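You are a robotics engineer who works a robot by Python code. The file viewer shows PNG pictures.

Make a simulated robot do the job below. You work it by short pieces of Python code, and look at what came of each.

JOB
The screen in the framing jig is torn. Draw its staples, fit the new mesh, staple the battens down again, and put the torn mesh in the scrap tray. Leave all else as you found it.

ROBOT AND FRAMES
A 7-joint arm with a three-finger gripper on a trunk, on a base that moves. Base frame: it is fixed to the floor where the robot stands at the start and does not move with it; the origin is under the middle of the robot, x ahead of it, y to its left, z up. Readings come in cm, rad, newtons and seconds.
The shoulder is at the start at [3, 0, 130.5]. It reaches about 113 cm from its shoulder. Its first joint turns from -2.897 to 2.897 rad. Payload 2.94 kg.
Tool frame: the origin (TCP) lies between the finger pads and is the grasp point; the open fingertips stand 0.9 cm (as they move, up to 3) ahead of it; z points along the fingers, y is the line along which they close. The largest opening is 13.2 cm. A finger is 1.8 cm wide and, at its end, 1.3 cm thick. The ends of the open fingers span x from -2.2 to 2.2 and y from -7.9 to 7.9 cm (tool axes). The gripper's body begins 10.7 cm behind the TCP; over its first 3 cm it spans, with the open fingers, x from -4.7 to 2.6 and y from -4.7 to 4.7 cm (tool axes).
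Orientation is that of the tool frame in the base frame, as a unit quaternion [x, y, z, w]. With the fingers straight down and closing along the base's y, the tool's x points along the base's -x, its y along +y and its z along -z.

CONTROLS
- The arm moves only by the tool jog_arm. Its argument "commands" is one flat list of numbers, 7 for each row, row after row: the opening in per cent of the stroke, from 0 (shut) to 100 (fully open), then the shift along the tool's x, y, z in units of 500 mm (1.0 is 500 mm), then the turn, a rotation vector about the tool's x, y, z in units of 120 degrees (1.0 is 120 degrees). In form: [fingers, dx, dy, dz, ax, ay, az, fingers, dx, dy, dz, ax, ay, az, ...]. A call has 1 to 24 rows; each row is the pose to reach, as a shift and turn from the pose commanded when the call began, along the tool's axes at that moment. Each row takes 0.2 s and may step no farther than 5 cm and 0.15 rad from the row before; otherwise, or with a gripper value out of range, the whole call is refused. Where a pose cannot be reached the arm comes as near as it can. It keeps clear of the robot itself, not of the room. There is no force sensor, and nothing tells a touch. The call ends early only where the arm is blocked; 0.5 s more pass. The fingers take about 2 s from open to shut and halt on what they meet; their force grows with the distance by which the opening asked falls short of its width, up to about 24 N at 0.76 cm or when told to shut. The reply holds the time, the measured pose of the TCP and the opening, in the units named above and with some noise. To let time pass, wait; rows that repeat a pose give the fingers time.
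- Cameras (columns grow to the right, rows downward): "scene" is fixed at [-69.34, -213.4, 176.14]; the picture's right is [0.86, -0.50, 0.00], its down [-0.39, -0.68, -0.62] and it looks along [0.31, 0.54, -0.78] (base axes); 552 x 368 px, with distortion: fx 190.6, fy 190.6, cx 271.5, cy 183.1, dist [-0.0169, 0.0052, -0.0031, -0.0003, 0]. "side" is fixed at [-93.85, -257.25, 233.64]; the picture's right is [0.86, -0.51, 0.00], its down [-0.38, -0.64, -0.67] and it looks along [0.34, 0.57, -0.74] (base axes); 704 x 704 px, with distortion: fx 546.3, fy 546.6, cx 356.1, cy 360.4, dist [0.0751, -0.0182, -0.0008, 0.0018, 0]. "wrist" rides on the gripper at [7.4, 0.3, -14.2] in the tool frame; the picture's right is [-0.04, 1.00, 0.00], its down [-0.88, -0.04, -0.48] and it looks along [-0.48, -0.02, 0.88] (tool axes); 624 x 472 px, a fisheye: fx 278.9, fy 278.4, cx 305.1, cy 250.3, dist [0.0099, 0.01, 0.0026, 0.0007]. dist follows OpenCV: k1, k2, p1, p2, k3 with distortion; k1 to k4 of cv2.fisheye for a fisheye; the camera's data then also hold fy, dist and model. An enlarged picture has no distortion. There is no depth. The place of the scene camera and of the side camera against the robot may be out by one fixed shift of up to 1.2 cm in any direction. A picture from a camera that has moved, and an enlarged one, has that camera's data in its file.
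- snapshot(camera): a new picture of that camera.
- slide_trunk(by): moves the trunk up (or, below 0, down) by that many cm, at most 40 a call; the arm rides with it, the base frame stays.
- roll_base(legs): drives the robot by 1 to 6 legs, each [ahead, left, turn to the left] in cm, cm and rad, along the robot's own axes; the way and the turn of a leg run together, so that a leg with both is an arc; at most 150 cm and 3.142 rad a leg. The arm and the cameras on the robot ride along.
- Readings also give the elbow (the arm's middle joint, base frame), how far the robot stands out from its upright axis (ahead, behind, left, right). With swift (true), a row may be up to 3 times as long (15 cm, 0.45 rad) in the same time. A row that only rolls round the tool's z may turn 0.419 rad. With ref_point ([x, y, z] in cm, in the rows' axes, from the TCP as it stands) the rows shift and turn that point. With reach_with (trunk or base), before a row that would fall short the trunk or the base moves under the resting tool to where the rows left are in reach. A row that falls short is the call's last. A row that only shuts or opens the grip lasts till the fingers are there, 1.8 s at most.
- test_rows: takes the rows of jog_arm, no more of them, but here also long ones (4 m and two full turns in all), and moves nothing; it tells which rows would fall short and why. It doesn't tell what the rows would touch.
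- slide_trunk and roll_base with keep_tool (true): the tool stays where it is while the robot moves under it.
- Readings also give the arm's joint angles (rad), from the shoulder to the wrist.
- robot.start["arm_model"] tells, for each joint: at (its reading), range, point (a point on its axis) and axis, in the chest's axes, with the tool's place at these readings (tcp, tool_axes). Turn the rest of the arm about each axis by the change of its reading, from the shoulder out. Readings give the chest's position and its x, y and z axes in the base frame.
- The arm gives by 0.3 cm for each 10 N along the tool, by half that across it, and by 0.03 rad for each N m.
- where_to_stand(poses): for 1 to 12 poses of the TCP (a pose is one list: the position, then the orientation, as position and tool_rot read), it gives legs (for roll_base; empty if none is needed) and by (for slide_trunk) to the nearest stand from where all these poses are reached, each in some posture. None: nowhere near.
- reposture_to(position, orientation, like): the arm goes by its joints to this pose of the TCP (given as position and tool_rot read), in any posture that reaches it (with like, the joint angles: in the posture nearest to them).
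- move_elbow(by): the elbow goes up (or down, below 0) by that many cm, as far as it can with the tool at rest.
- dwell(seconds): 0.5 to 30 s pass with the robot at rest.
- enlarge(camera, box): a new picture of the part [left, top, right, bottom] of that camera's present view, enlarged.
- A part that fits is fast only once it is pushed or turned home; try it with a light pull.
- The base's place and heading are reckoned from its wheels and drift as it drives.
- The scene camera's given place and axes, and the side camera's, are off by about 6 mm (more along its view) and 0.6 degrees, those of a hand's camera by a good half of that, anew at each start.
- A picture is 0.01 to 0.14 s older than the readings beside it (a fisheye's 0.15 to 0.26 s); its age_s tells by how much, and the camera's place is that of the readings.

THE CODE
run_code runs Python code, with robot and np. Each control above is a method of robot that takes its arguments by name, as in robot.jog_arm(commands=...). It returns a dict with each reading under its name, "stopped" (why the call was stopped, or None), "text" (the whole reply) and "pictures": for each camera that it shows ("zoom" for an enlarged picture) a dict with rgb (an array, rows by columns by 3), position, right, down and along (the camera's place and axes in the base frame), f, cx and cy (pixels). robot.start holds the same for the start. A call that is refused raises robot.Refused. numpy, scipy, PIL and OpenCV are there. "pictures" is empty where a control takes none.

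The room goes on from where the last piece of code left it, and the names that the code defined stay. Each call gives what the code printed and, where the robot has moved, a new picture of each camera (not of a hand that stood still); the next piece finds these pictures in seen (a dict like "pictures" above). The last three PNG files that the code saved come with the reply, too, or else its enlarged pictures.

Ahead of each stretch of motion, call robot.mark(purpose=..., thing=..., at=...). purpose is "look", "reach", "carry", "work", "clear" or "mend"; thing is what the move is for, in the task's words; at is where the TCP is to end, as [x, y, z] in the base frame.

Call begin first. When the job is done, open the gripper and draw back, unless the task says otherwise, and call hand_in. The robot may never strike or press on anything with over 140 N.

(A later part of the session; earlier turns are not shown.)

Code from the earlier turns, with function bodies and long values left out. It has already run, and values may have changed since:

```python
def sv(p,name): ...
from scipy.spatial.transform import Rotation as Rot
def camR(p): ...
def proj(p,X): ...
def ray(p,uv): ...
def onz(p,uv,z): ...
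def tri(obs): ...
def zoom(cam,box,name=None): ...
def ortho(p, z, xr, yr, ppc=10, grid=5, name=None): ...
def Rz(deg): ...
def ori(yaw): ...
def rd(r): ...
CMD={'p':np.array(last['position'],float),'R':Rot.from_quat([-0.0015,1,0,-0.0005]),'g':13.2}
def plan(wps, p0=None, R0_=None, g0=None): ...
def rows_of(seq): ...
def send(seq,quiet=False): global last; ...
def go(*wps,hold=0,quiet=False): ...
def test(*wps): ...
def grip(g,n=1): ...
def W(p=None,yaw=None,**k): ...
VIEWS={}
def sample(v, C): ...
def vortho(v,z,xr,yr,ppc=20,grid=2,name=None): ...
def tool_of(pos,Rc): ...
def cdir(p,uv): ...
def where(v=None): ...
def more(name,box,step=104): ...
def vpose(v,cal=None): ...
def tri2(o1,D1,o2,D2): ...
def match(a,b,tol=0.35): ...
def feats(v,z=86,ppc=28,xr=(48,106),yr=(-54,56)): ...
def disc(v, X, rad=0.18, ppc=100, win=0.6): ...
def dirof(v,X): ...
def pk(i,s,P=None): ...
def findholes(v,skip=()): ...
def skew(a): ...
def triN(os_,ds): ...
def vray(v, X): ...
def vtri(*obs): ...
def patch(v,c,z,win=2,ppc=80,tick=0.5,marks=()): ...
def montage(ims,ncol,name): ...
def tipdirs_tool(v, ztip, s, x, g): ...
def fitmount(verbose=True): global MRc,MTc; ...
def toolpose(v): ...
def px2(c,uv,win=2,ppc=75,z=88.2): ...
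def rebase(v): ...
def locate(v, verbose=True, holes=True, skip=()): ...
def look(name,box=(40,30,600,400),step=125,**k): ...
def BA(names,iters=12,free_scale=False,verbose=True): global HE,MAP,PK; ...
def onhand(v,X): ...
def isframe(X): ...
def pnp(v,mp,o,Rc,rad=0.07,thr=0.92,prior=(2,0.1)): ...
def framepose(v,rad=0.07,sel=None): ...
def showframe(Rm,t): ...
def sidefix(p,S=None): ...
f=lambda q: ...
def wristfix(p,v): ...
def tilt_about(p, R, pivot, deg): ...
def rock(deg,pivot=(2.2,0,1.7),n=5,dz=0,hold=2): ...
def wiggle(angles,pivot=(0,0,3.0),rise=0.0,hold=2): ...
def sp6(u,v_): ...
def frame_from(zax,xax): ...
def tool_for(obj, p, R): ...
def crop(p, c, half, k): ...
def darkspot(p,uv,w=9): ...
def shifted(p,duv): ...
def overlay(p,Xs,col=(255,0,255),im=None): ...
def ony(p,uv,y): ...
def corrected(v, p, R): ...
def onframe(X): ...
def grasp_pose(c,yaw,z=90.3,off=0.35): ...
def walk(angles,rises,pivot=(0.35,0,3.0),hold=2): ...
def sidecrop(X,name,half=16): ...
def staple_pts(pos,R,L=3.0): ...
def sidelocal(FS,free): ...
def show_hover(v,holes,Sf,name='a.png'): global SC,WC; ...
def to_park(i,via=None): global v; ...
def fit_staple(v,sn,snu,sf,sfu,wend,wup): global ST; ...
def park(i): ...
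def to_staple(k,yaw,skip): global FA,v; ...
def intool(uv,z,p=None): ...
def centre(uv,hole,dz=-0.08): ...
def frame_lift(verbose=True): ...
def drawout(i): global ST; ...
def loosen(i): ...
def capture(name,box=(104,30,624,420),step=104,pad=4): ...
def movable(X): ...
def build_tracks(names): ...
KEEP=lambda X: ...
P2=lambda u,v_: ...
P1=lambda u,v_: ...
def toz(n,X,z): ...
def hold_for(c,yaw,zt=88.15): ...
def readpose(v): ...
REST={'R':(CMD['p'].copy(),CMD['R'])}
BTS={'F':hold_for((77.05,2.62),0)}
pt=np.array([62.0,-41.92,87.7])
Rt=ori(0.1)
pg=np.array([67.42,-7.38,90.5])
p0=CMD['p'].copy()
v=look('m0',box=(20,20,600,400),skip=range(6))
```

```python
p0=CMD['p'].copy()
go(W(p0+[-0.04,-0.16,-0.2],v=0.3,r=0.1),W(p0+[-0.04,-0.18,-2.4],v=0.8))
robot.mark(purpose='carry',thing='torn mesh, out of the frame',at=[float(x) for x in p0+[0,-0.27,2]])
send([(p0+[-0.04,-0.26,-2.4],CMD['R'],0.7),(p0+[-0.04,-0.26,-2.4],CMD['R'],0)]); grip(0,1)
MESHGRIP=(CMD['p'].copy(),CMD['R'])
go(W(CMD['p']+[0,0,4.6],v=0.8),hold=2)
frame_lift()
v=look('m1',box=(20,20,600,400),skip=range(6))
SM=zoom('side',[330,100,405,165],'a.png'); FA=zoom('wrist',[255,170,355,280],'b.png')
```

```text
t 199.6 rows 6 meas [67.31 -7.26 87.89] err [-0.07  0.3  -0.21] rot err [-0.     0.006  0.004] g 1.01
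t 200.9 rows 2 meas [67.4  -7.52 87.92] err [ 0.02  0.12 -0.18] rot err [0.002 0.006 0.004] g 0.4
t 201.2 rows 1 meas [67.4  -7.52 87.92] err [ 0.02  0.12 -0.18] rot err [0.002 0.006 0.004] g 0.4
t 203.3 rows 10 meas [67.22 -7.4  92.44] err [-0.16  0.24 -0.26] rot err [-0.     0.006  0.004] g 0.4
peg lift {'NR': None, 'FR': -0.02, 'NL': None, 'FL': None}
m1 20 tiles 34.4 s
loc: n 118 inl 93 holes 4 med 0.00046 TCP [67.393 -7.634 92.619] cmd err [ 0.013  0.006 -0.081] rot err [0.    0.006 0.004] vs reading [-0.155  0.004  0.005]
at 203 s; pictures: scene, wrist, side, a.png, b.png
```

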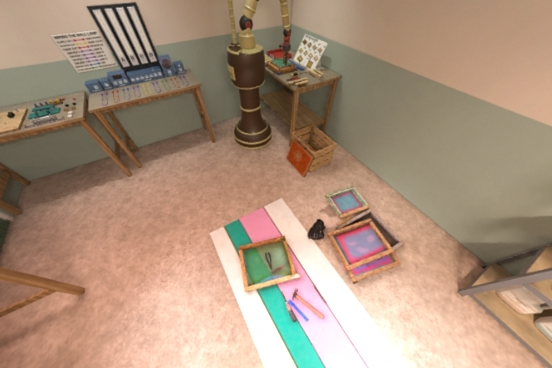

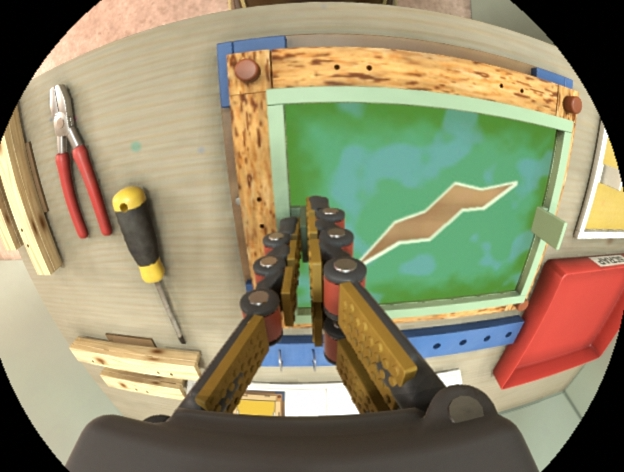

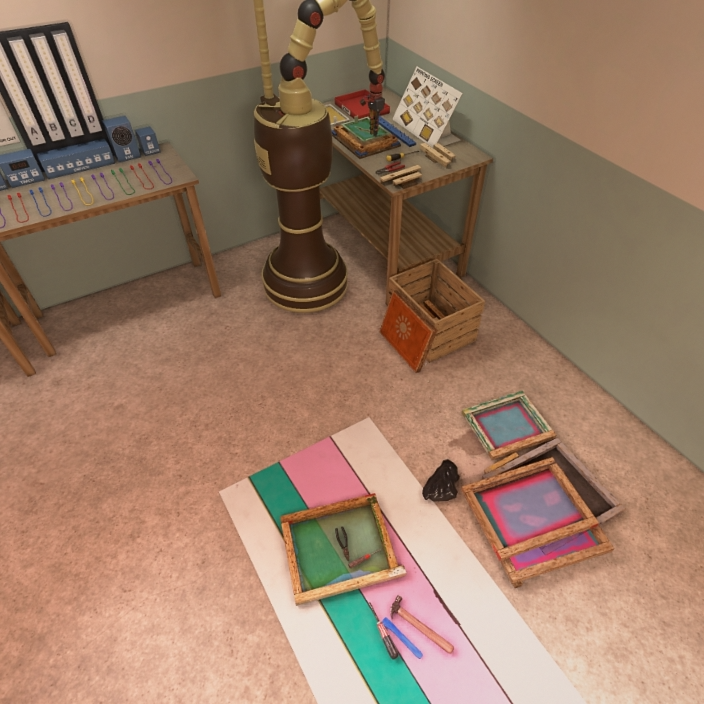

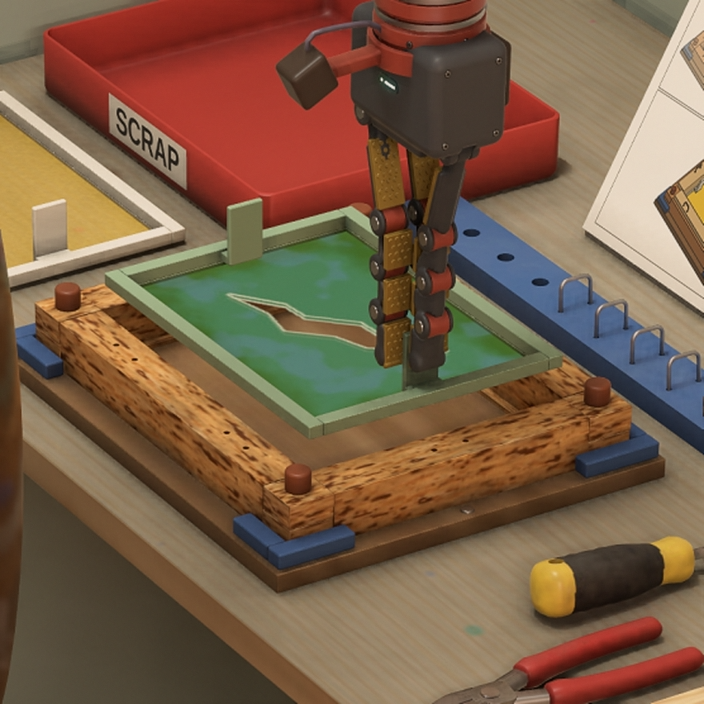

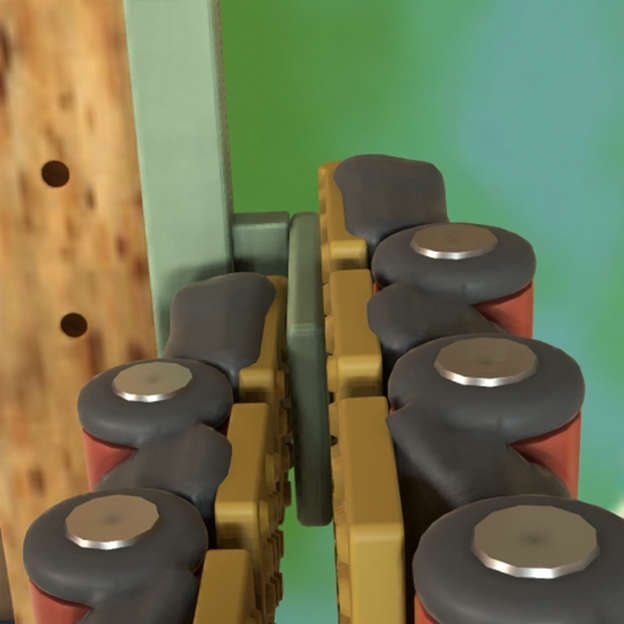

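```python
P=lambda u,v_:(82-v_/32,20-u/32,87.15)
c=np.array([toz('m0',P(*uv),85.15) for uv in [(251,240),(253,749),(935,744)]]); print(c,np.linalg.norm(c[0]-c[1]),np.linalg.norm(c[2]-c[1]))
_=vortho(v,89.3,(52,82),(-15,20),ppc=32,name='c.png')
Sf=sidefix(SM)
for uv,y in [((105,274),14.3),((356,207),14.3),((310,425),-9.4),((562,356),-9.4)]: print(ony(Sf,uv,y))
pt=np.array([86.7,27.95,87.0]); Rt=ori(0.2)*Rot.from_rotvec([0,0,0]); p0=CMD['p'].copy()
robot.mark(purpose='carry',thing='torn mesh, to the scrap tray',at=[float(x) for x in pt])
go(W(p0+[0,0,2.6],v=1.5,r=1.5),dict(p=[85.7,26.5,95.2],R=Rt,v=3.8,r=2.5),dict(p=pt+[0,0,5.2],v=1.5),hold=2)
v=look('m2',box=(165,20,620,400),holes=False)
zoom('side',[330,80,396,135],'a.png'); _=vortho(v,86.5,(70,102),(18,58),ppc=22,name='b.png')
```

```text
[[76.128 14.327 85.15 ]
 [58.406 14.258 85.15 ]
 [58.58  -9.488 85.15 ]] 17.722073011450792 23.745943621928504
[58.381 14.3   89.656]
[76.466 14.3   89.399]
[58.54  -9.4   90.174]
[76.2   -9.4   89.775]
t 207.1 rows 18 meas [86.5  28.15 92.02] err [-0.2   0.2  -0.18] rot err [-0.     0.002  0.003] g 0.4
m2 16 tiles 26.8 s
loc: n 6 inl 4 holes 0 med 0.00052 TCP [86.622 28.008 92.149] cmd err [-0.078  0.058 -0.051] rot err [-0.     0.003  0.007] vs reading [ 0.021  0.    -0.072]
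at 207 s; pictures: scene, wrist, side, c.png, a.png, b.png
```

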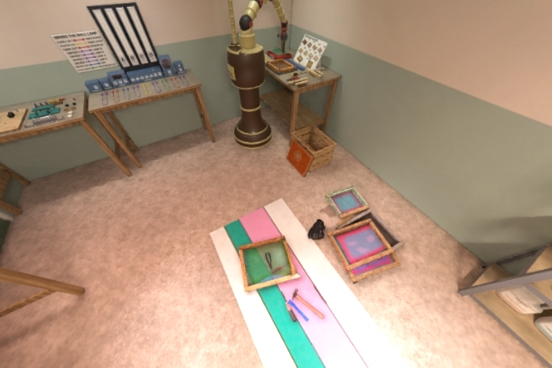

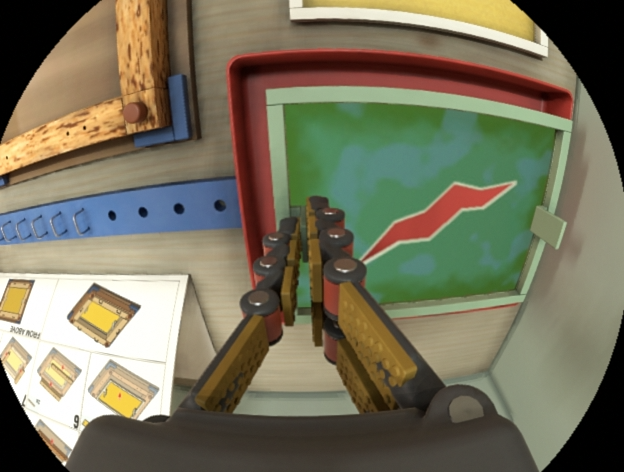

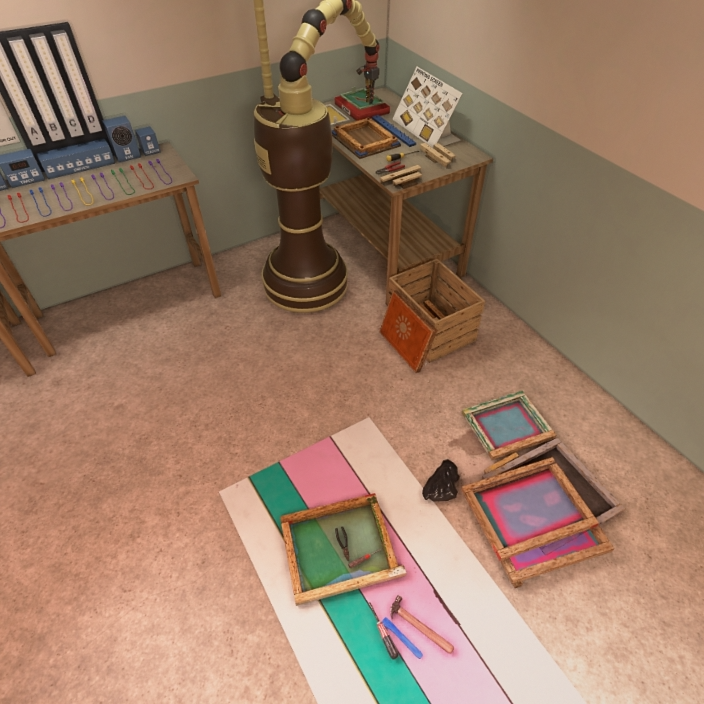

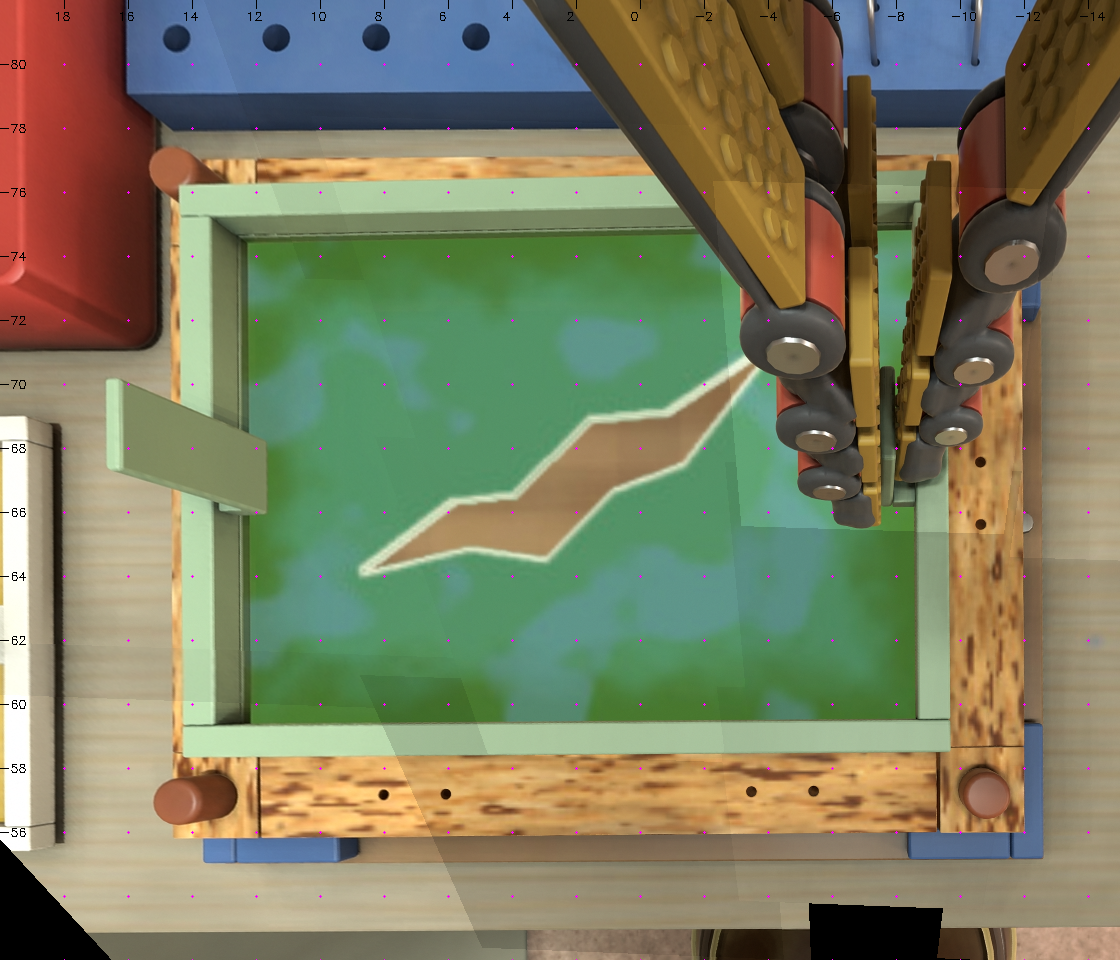

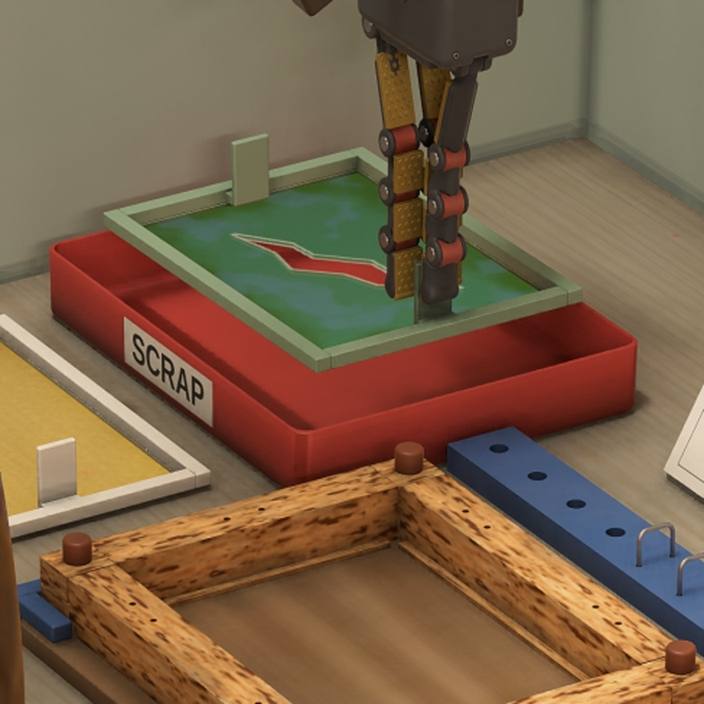

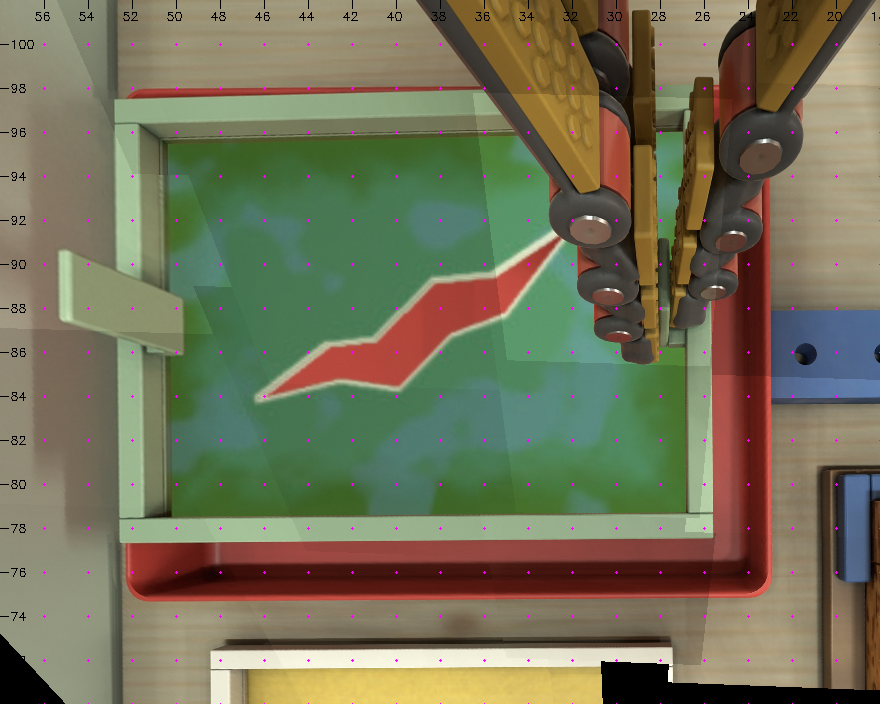

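```python
p0=CMD['p'].copy()
go(W([p0[0]-0.15,p0[1]-0.2,86.95],v=1.3),hold=2)
v=look('m3',box=(165,20,620,400),holes=False)
zoom('side',[330,80,396,135],'a.png')
montage([vortho(VIEWS[n],83.7,(52,74),(25,35),ppc=30) for n in ('gL0','bL0','h1','m0')],4,'b.png')
montage([patch(VIEWS[n],(63,29.3),86.4,win=3,ppc=50) for n in ('gL0','bL0','h1','m0')],4,'c.png')
```

```text
t 208.7 rows 8 meas [86.54 28.04 87.16] err [-0.01  0.29  0.21] rot err [0.004 0.004 0.005] g 0.4
m3 16 tiles 30.9 s
loc: n 3 inl 2 holes 0 med 0.00021 TCP [86.543 27.903 87.201] cmd err [-0.007  0.153  0.251] rot err [0.007 0.002 0.002] vs reading [-0.018  0.047  0.066]
at 209 s; pictures: scene, wrist, side, a.png, b.png, c.png
```

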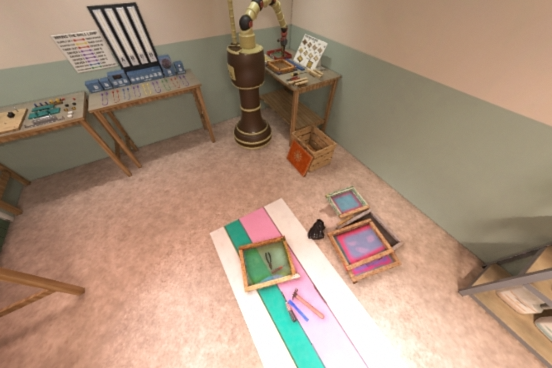

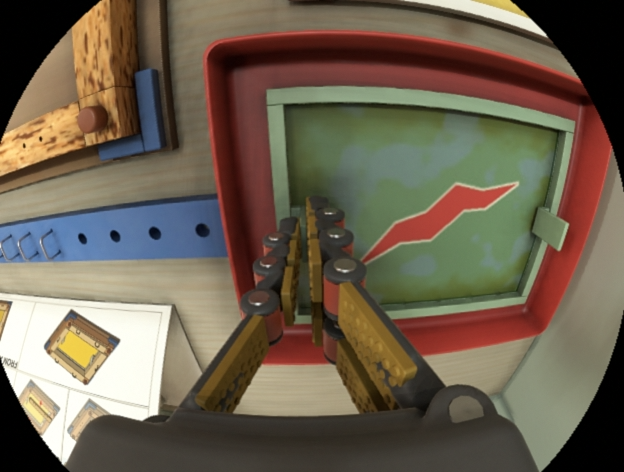

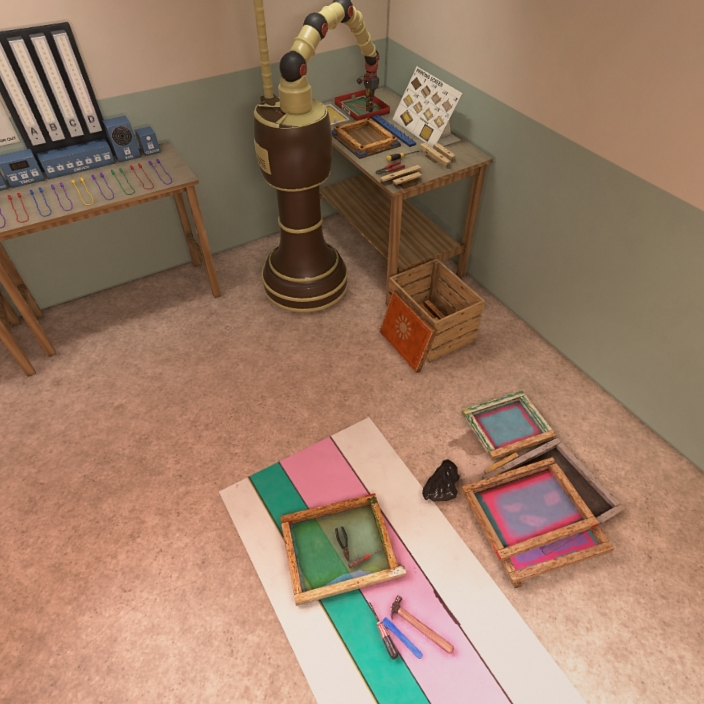

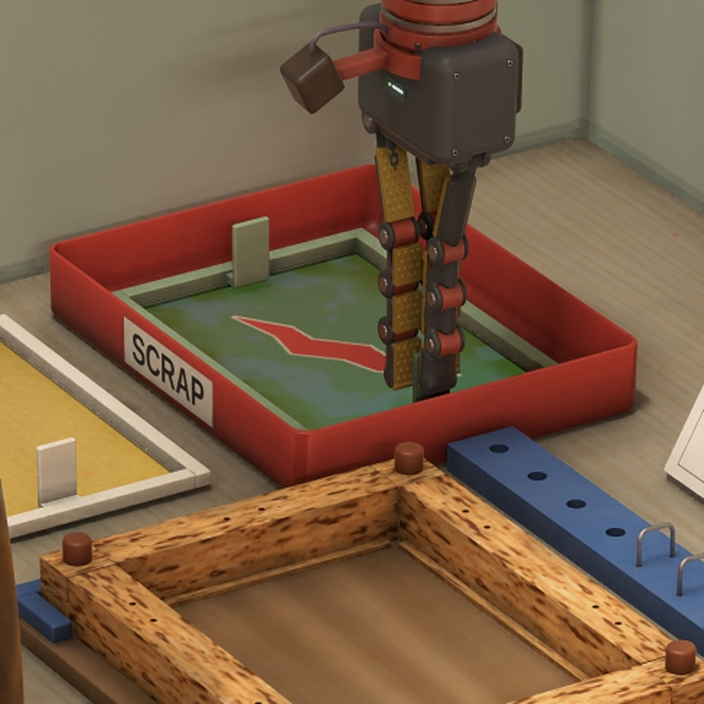

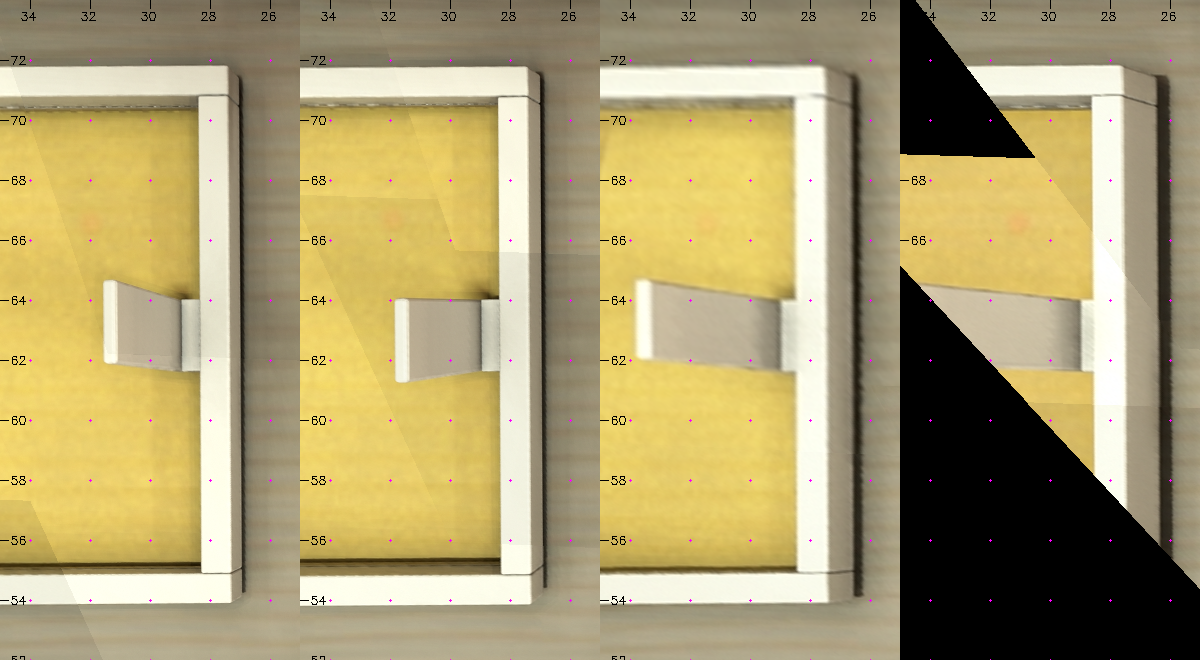

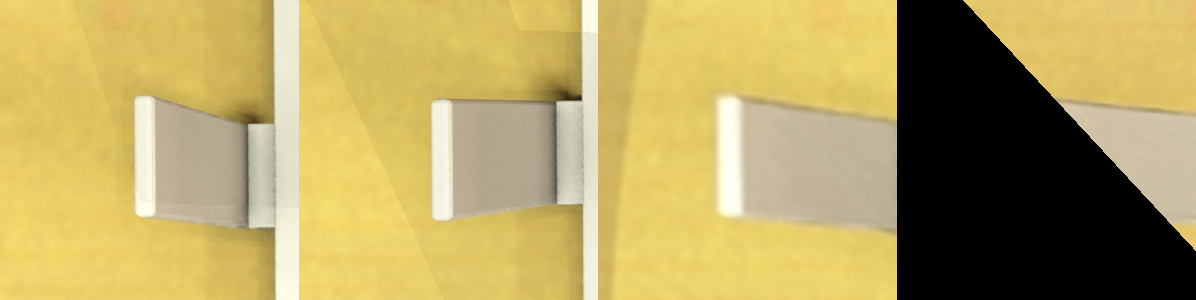

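```python
robot.mark(purpose='clear',thing='torn mesh in the scrap tray',at=[float(x) for x in CMD['p']+[0,0,4]])
send([(CMD['p']+[0,0,0.25],CMD['R'],1.7)]*2)
pg=np.array([62.88,29.25,86.8]); p0=CMD['p'].copy()
robot.mark(purpose='reach',thing='tab of the new mesh',at=[float(x) for x in pg])
go(W(p0+[0,0,2.4],v=1.5),W([p0[0]-1,p0[1],91.6],v=3,r=2),W(pg+[0.8,0,4.8],0.3,v=4.5,r=2),W(pg+[0,0,2.6],v=1.5),W(pg,v=1.2),hold=2)
v=look('n0',box=(20,20,620,400),skip=range(6))
FA=zoom('wrist',[255,170,355,280],'a.png'); _=vortho(v,83.85,(50,76),(24,54),ppc=30,name='b.png'); zoom('side',[320,80,396,135],'c.png')
```

```text
t 209.9 rows 2 meas [86.5  28.02 87.11] err [-0.05  0.27 -0.09] rot err [0.004 0.006 0.003] g 1.68
t 213.0 rows 15 meas [62.8  29.45 86.73] err [-0.08  0.2  -0.07] rot err [0.    0.    0.003] g 1.68
n0 20 tiles 36.1 s
loc: n 9 inl 7 holes 2 med 0.00032 TCP [62.848 29.251 86.726] cmd err [-0.032  0.001 -0.074] rot err [-0.001  0.002  0.004] vs reading [ 0.023 -0.026 -0.002]
at 213 s; pictures: scene, wrist, side, a.png, b.png, c.png
```

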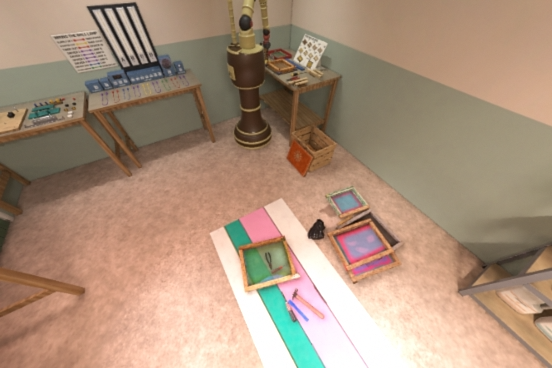

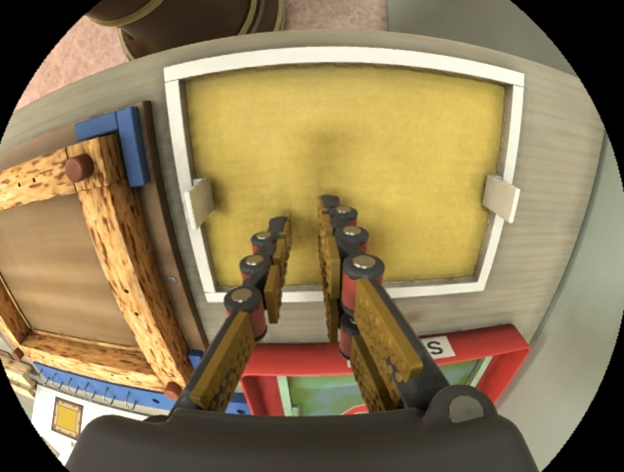

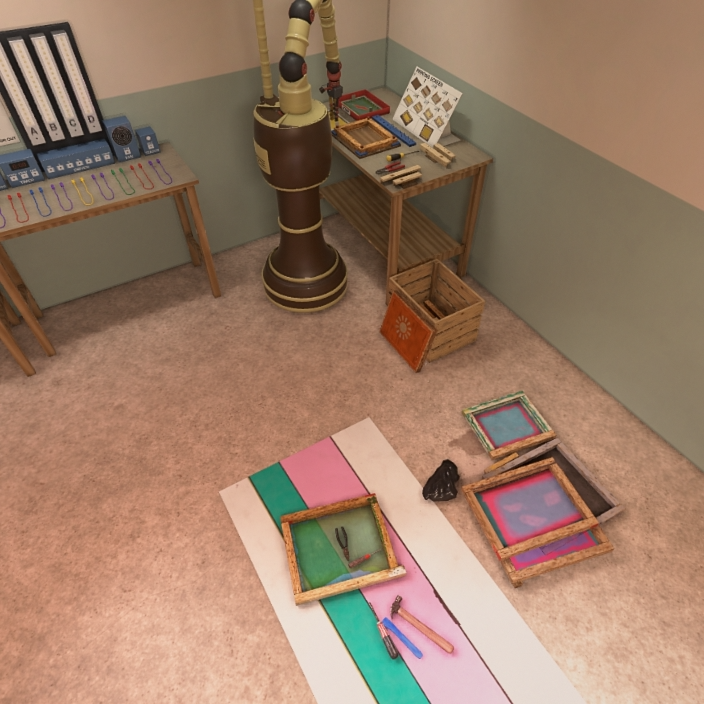

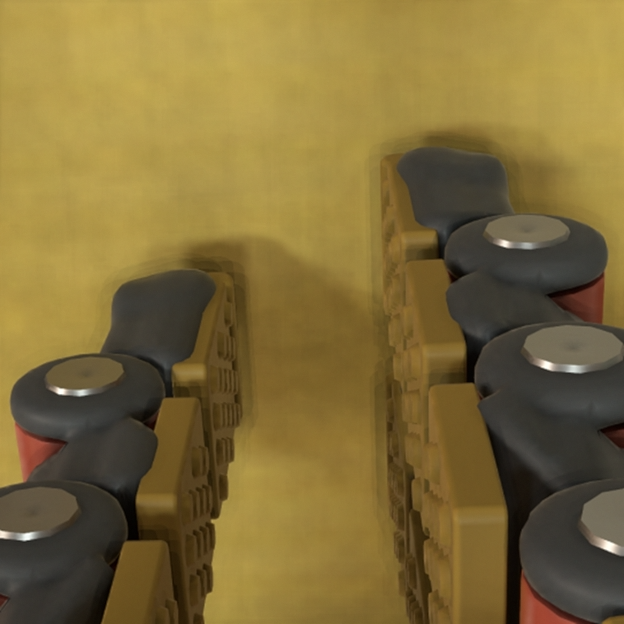

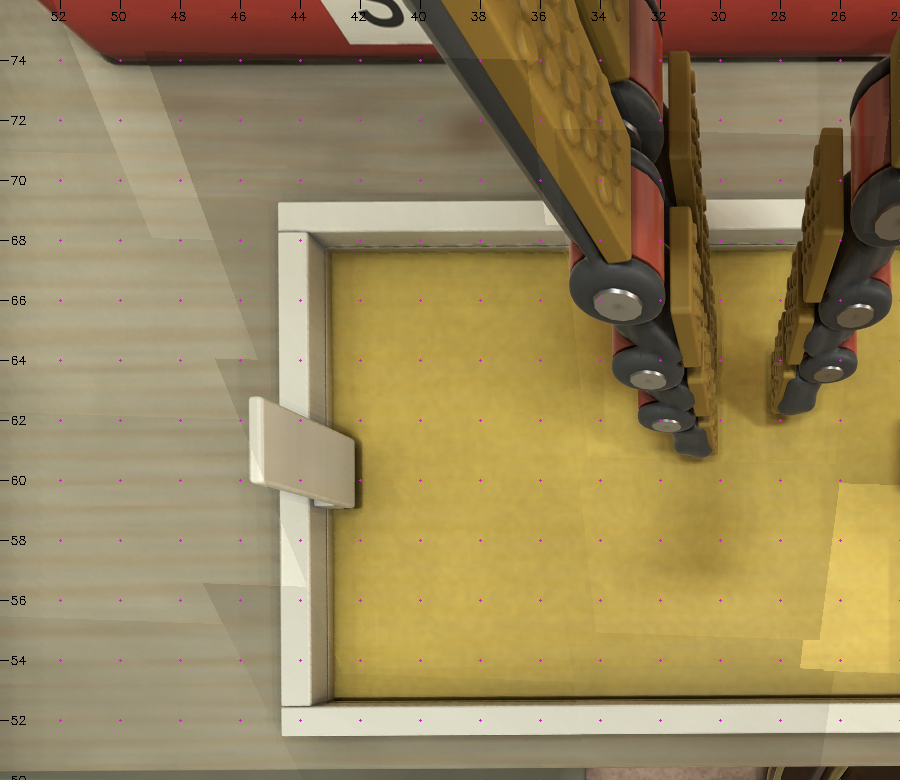

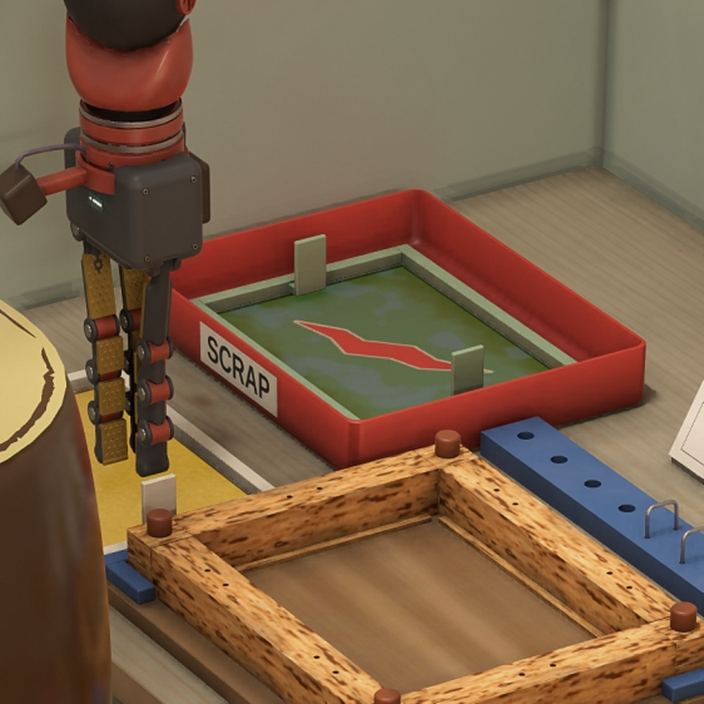

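```python
_=vortho(v,83.85,(50,72),(16,30),ppc=40,name='a.png')
montage([patch(v,(60.4,22.8),86.6,win=3,ppc=80)],1,'b.png')
zoom('side',[330,105,440,195],'c.png')
```

```text
at 213 s; pictures: a.png, b.png, c.png
```

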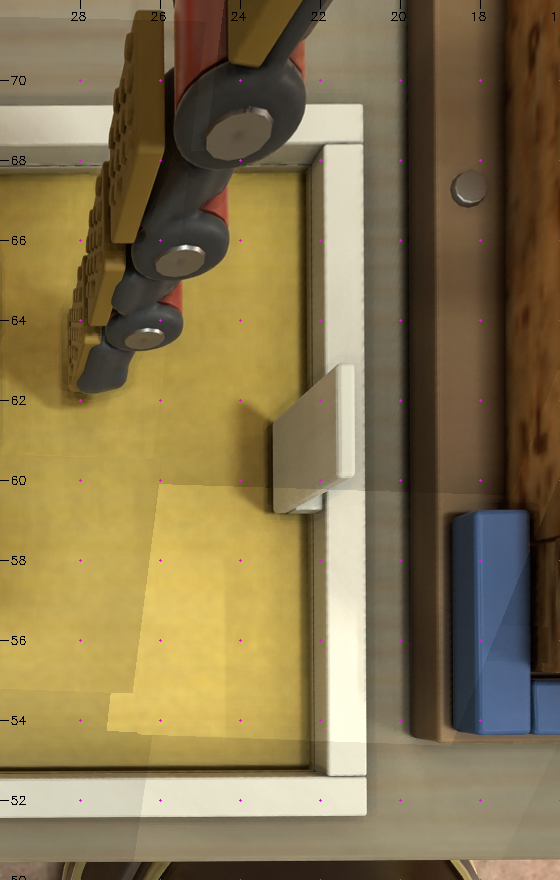

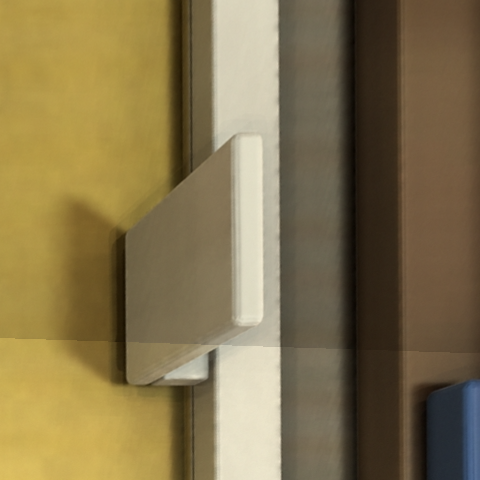

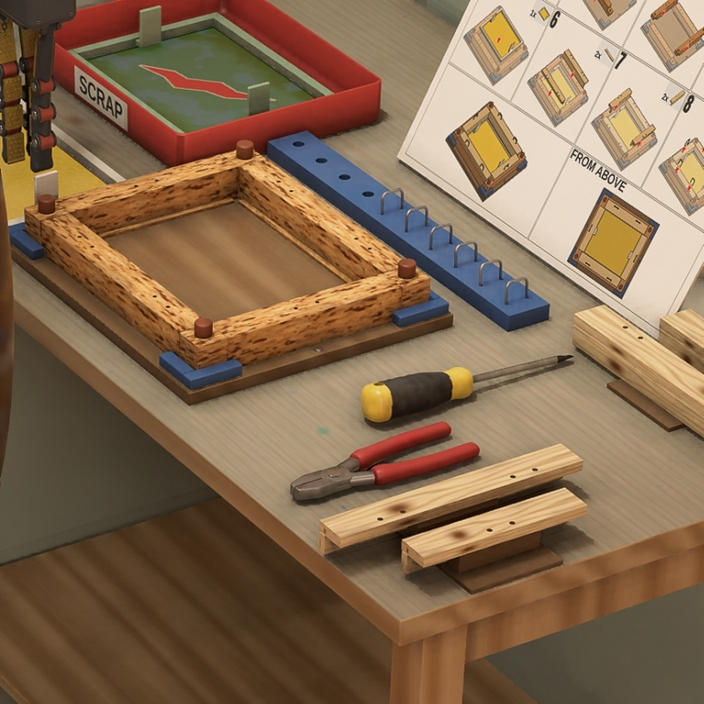

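```python
pg=np.array([60.56,22.77,86.8]); p0=CMD['p'].copy()
robot.mark(purpose='mend',thing='tab of the new mesh, at its new place',at=[float(x) for x in pg])
go(W(p0+[-0.6,-1.6,2.9],v=1.8,r=1.2),W(pg+[0,0,2.9],0.2,v=2,r=0.7),W(pg,v=1.0),hold=2)
v=look('n1',box=(20,20,620,400),skip=range(6))
FA=zoom('wrist',[255,170,355,280],'a.png'); _=vortho(v,83.85,(50,72),(18,48),ppc=30,name='b.png')
```

```text
t 215.3 rows 11 meas [60.43 23.05 86.61] err [-0.13  0.28 -0.19] rot err [0.    0.    0.005] g 1.68
n1 20 tiles 38.6 s
loc: n 9 inl 8 holes 0 med 0.00031 TCP [60.54  22.78  86.712] cmd err [-0.02   0.01  -0.088] rot err [-0.002  0.003  0.006] vs reading [-0.024  0.075  0.024]
at 215 s; pictures: scene, wrist, side, a.png, b.png
```

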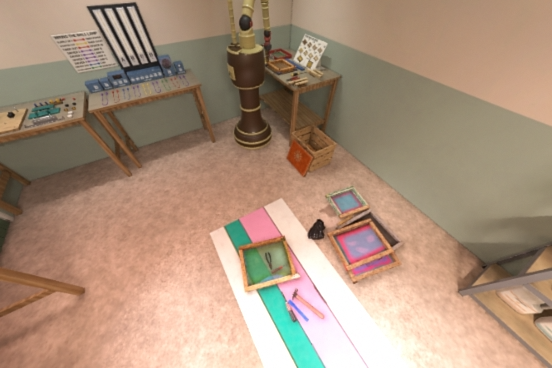

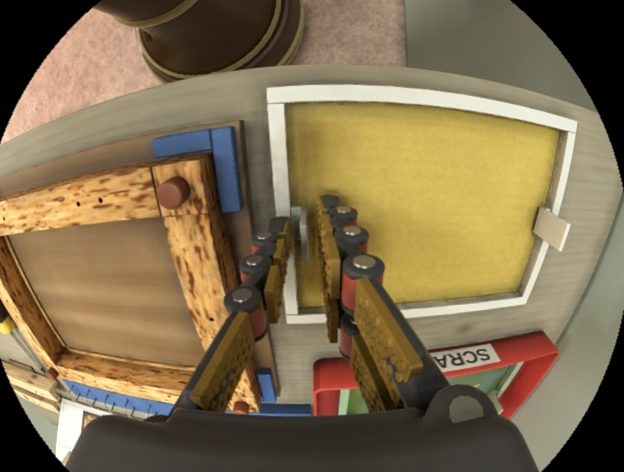

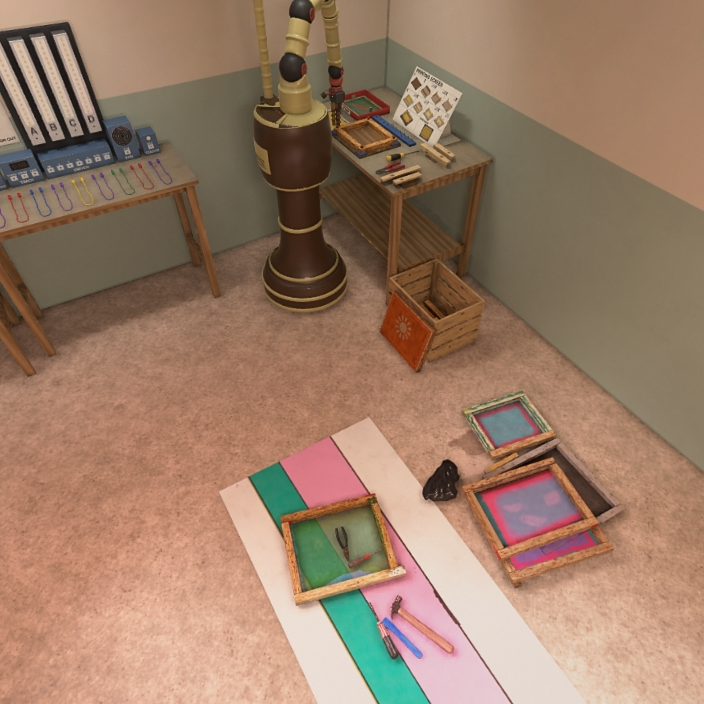

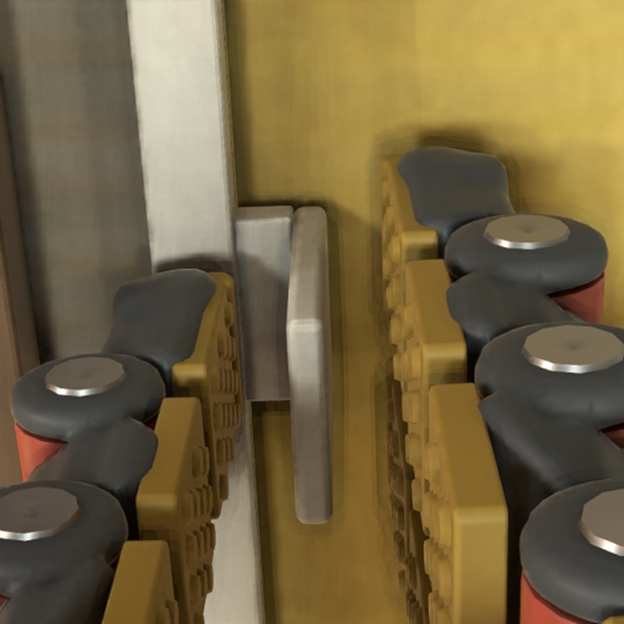

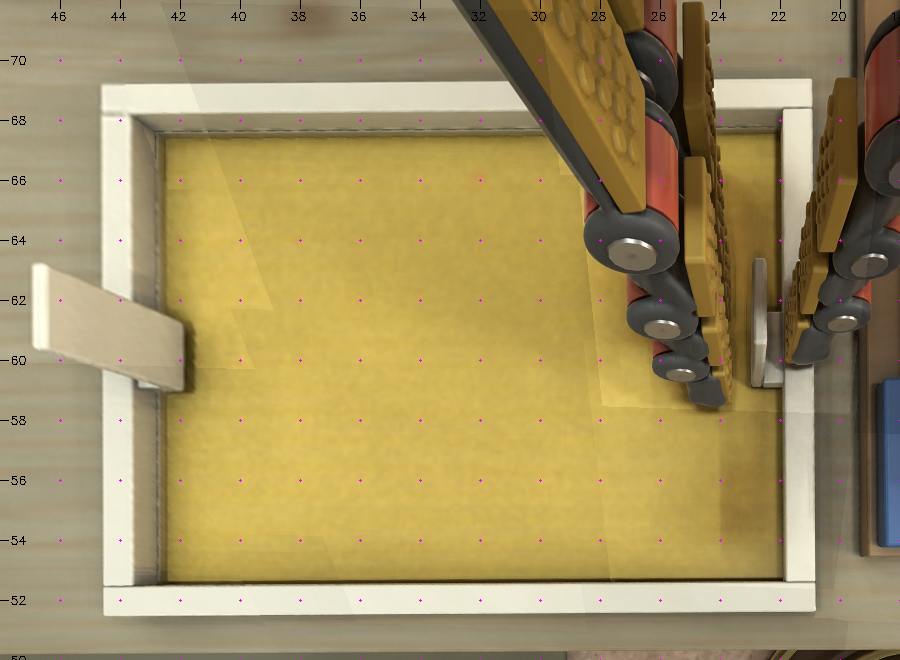

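```python
pt=np.array([67.42,-7.56,92.1]); Rt=ori(0.25)*Rot.from_rotvec([0,0,0]); Rt=Rot.from_rotvec([0.017,0,0])*Rt
robot.mark(purpose='carry',thing='new mesh, to the frame',at=[float(x) for x in pt])
grip(0,1); p0=CMD['p'].copy()
go(W(p0+[0,0,3],v=1.2),dict(p=[p0[0]+0.2,p0[1]-0.3,94.8],v=2.2,r=1.5),dict(p=pt+[0,0,2.6],R=Rt,v=3.5,r=1.5),dict(p=pt,v=1.0),hold=3)
v=look('n2',box=(20,20,620,400),skip=range(6))
SM=zoom('side',[330,100,405,165],'a.png'); _=vortho(v,89.2,(52,82),(-15,20),ppc=32,name='c.png')
```

```text
t 216.5 rows 1 meas [60.58 22.96 86.58] err [ 0.02  0.19 -0.22] rot err [-0.002  0.002  0.003] g 0.4
t 220.8 rows 21 meas [67.35 -7.39 91.98] err [-0.07  0.17 -0.12] rot err [0.001 0.002 0.004] g 0.4
n2 20 tiles 38.9 s
loc: n 93 inl 63 holes 4 med 0.00051 TCP [67.438 -7.612 92.055] cmd err [ 0.018 -0.052 -0.045] rot err [0.001 0.002 0.005] vs reading [ 0.044 -0.017  0.18 ]
at 221 s; pictures: scene, wrist, side, a.png, c.png
```

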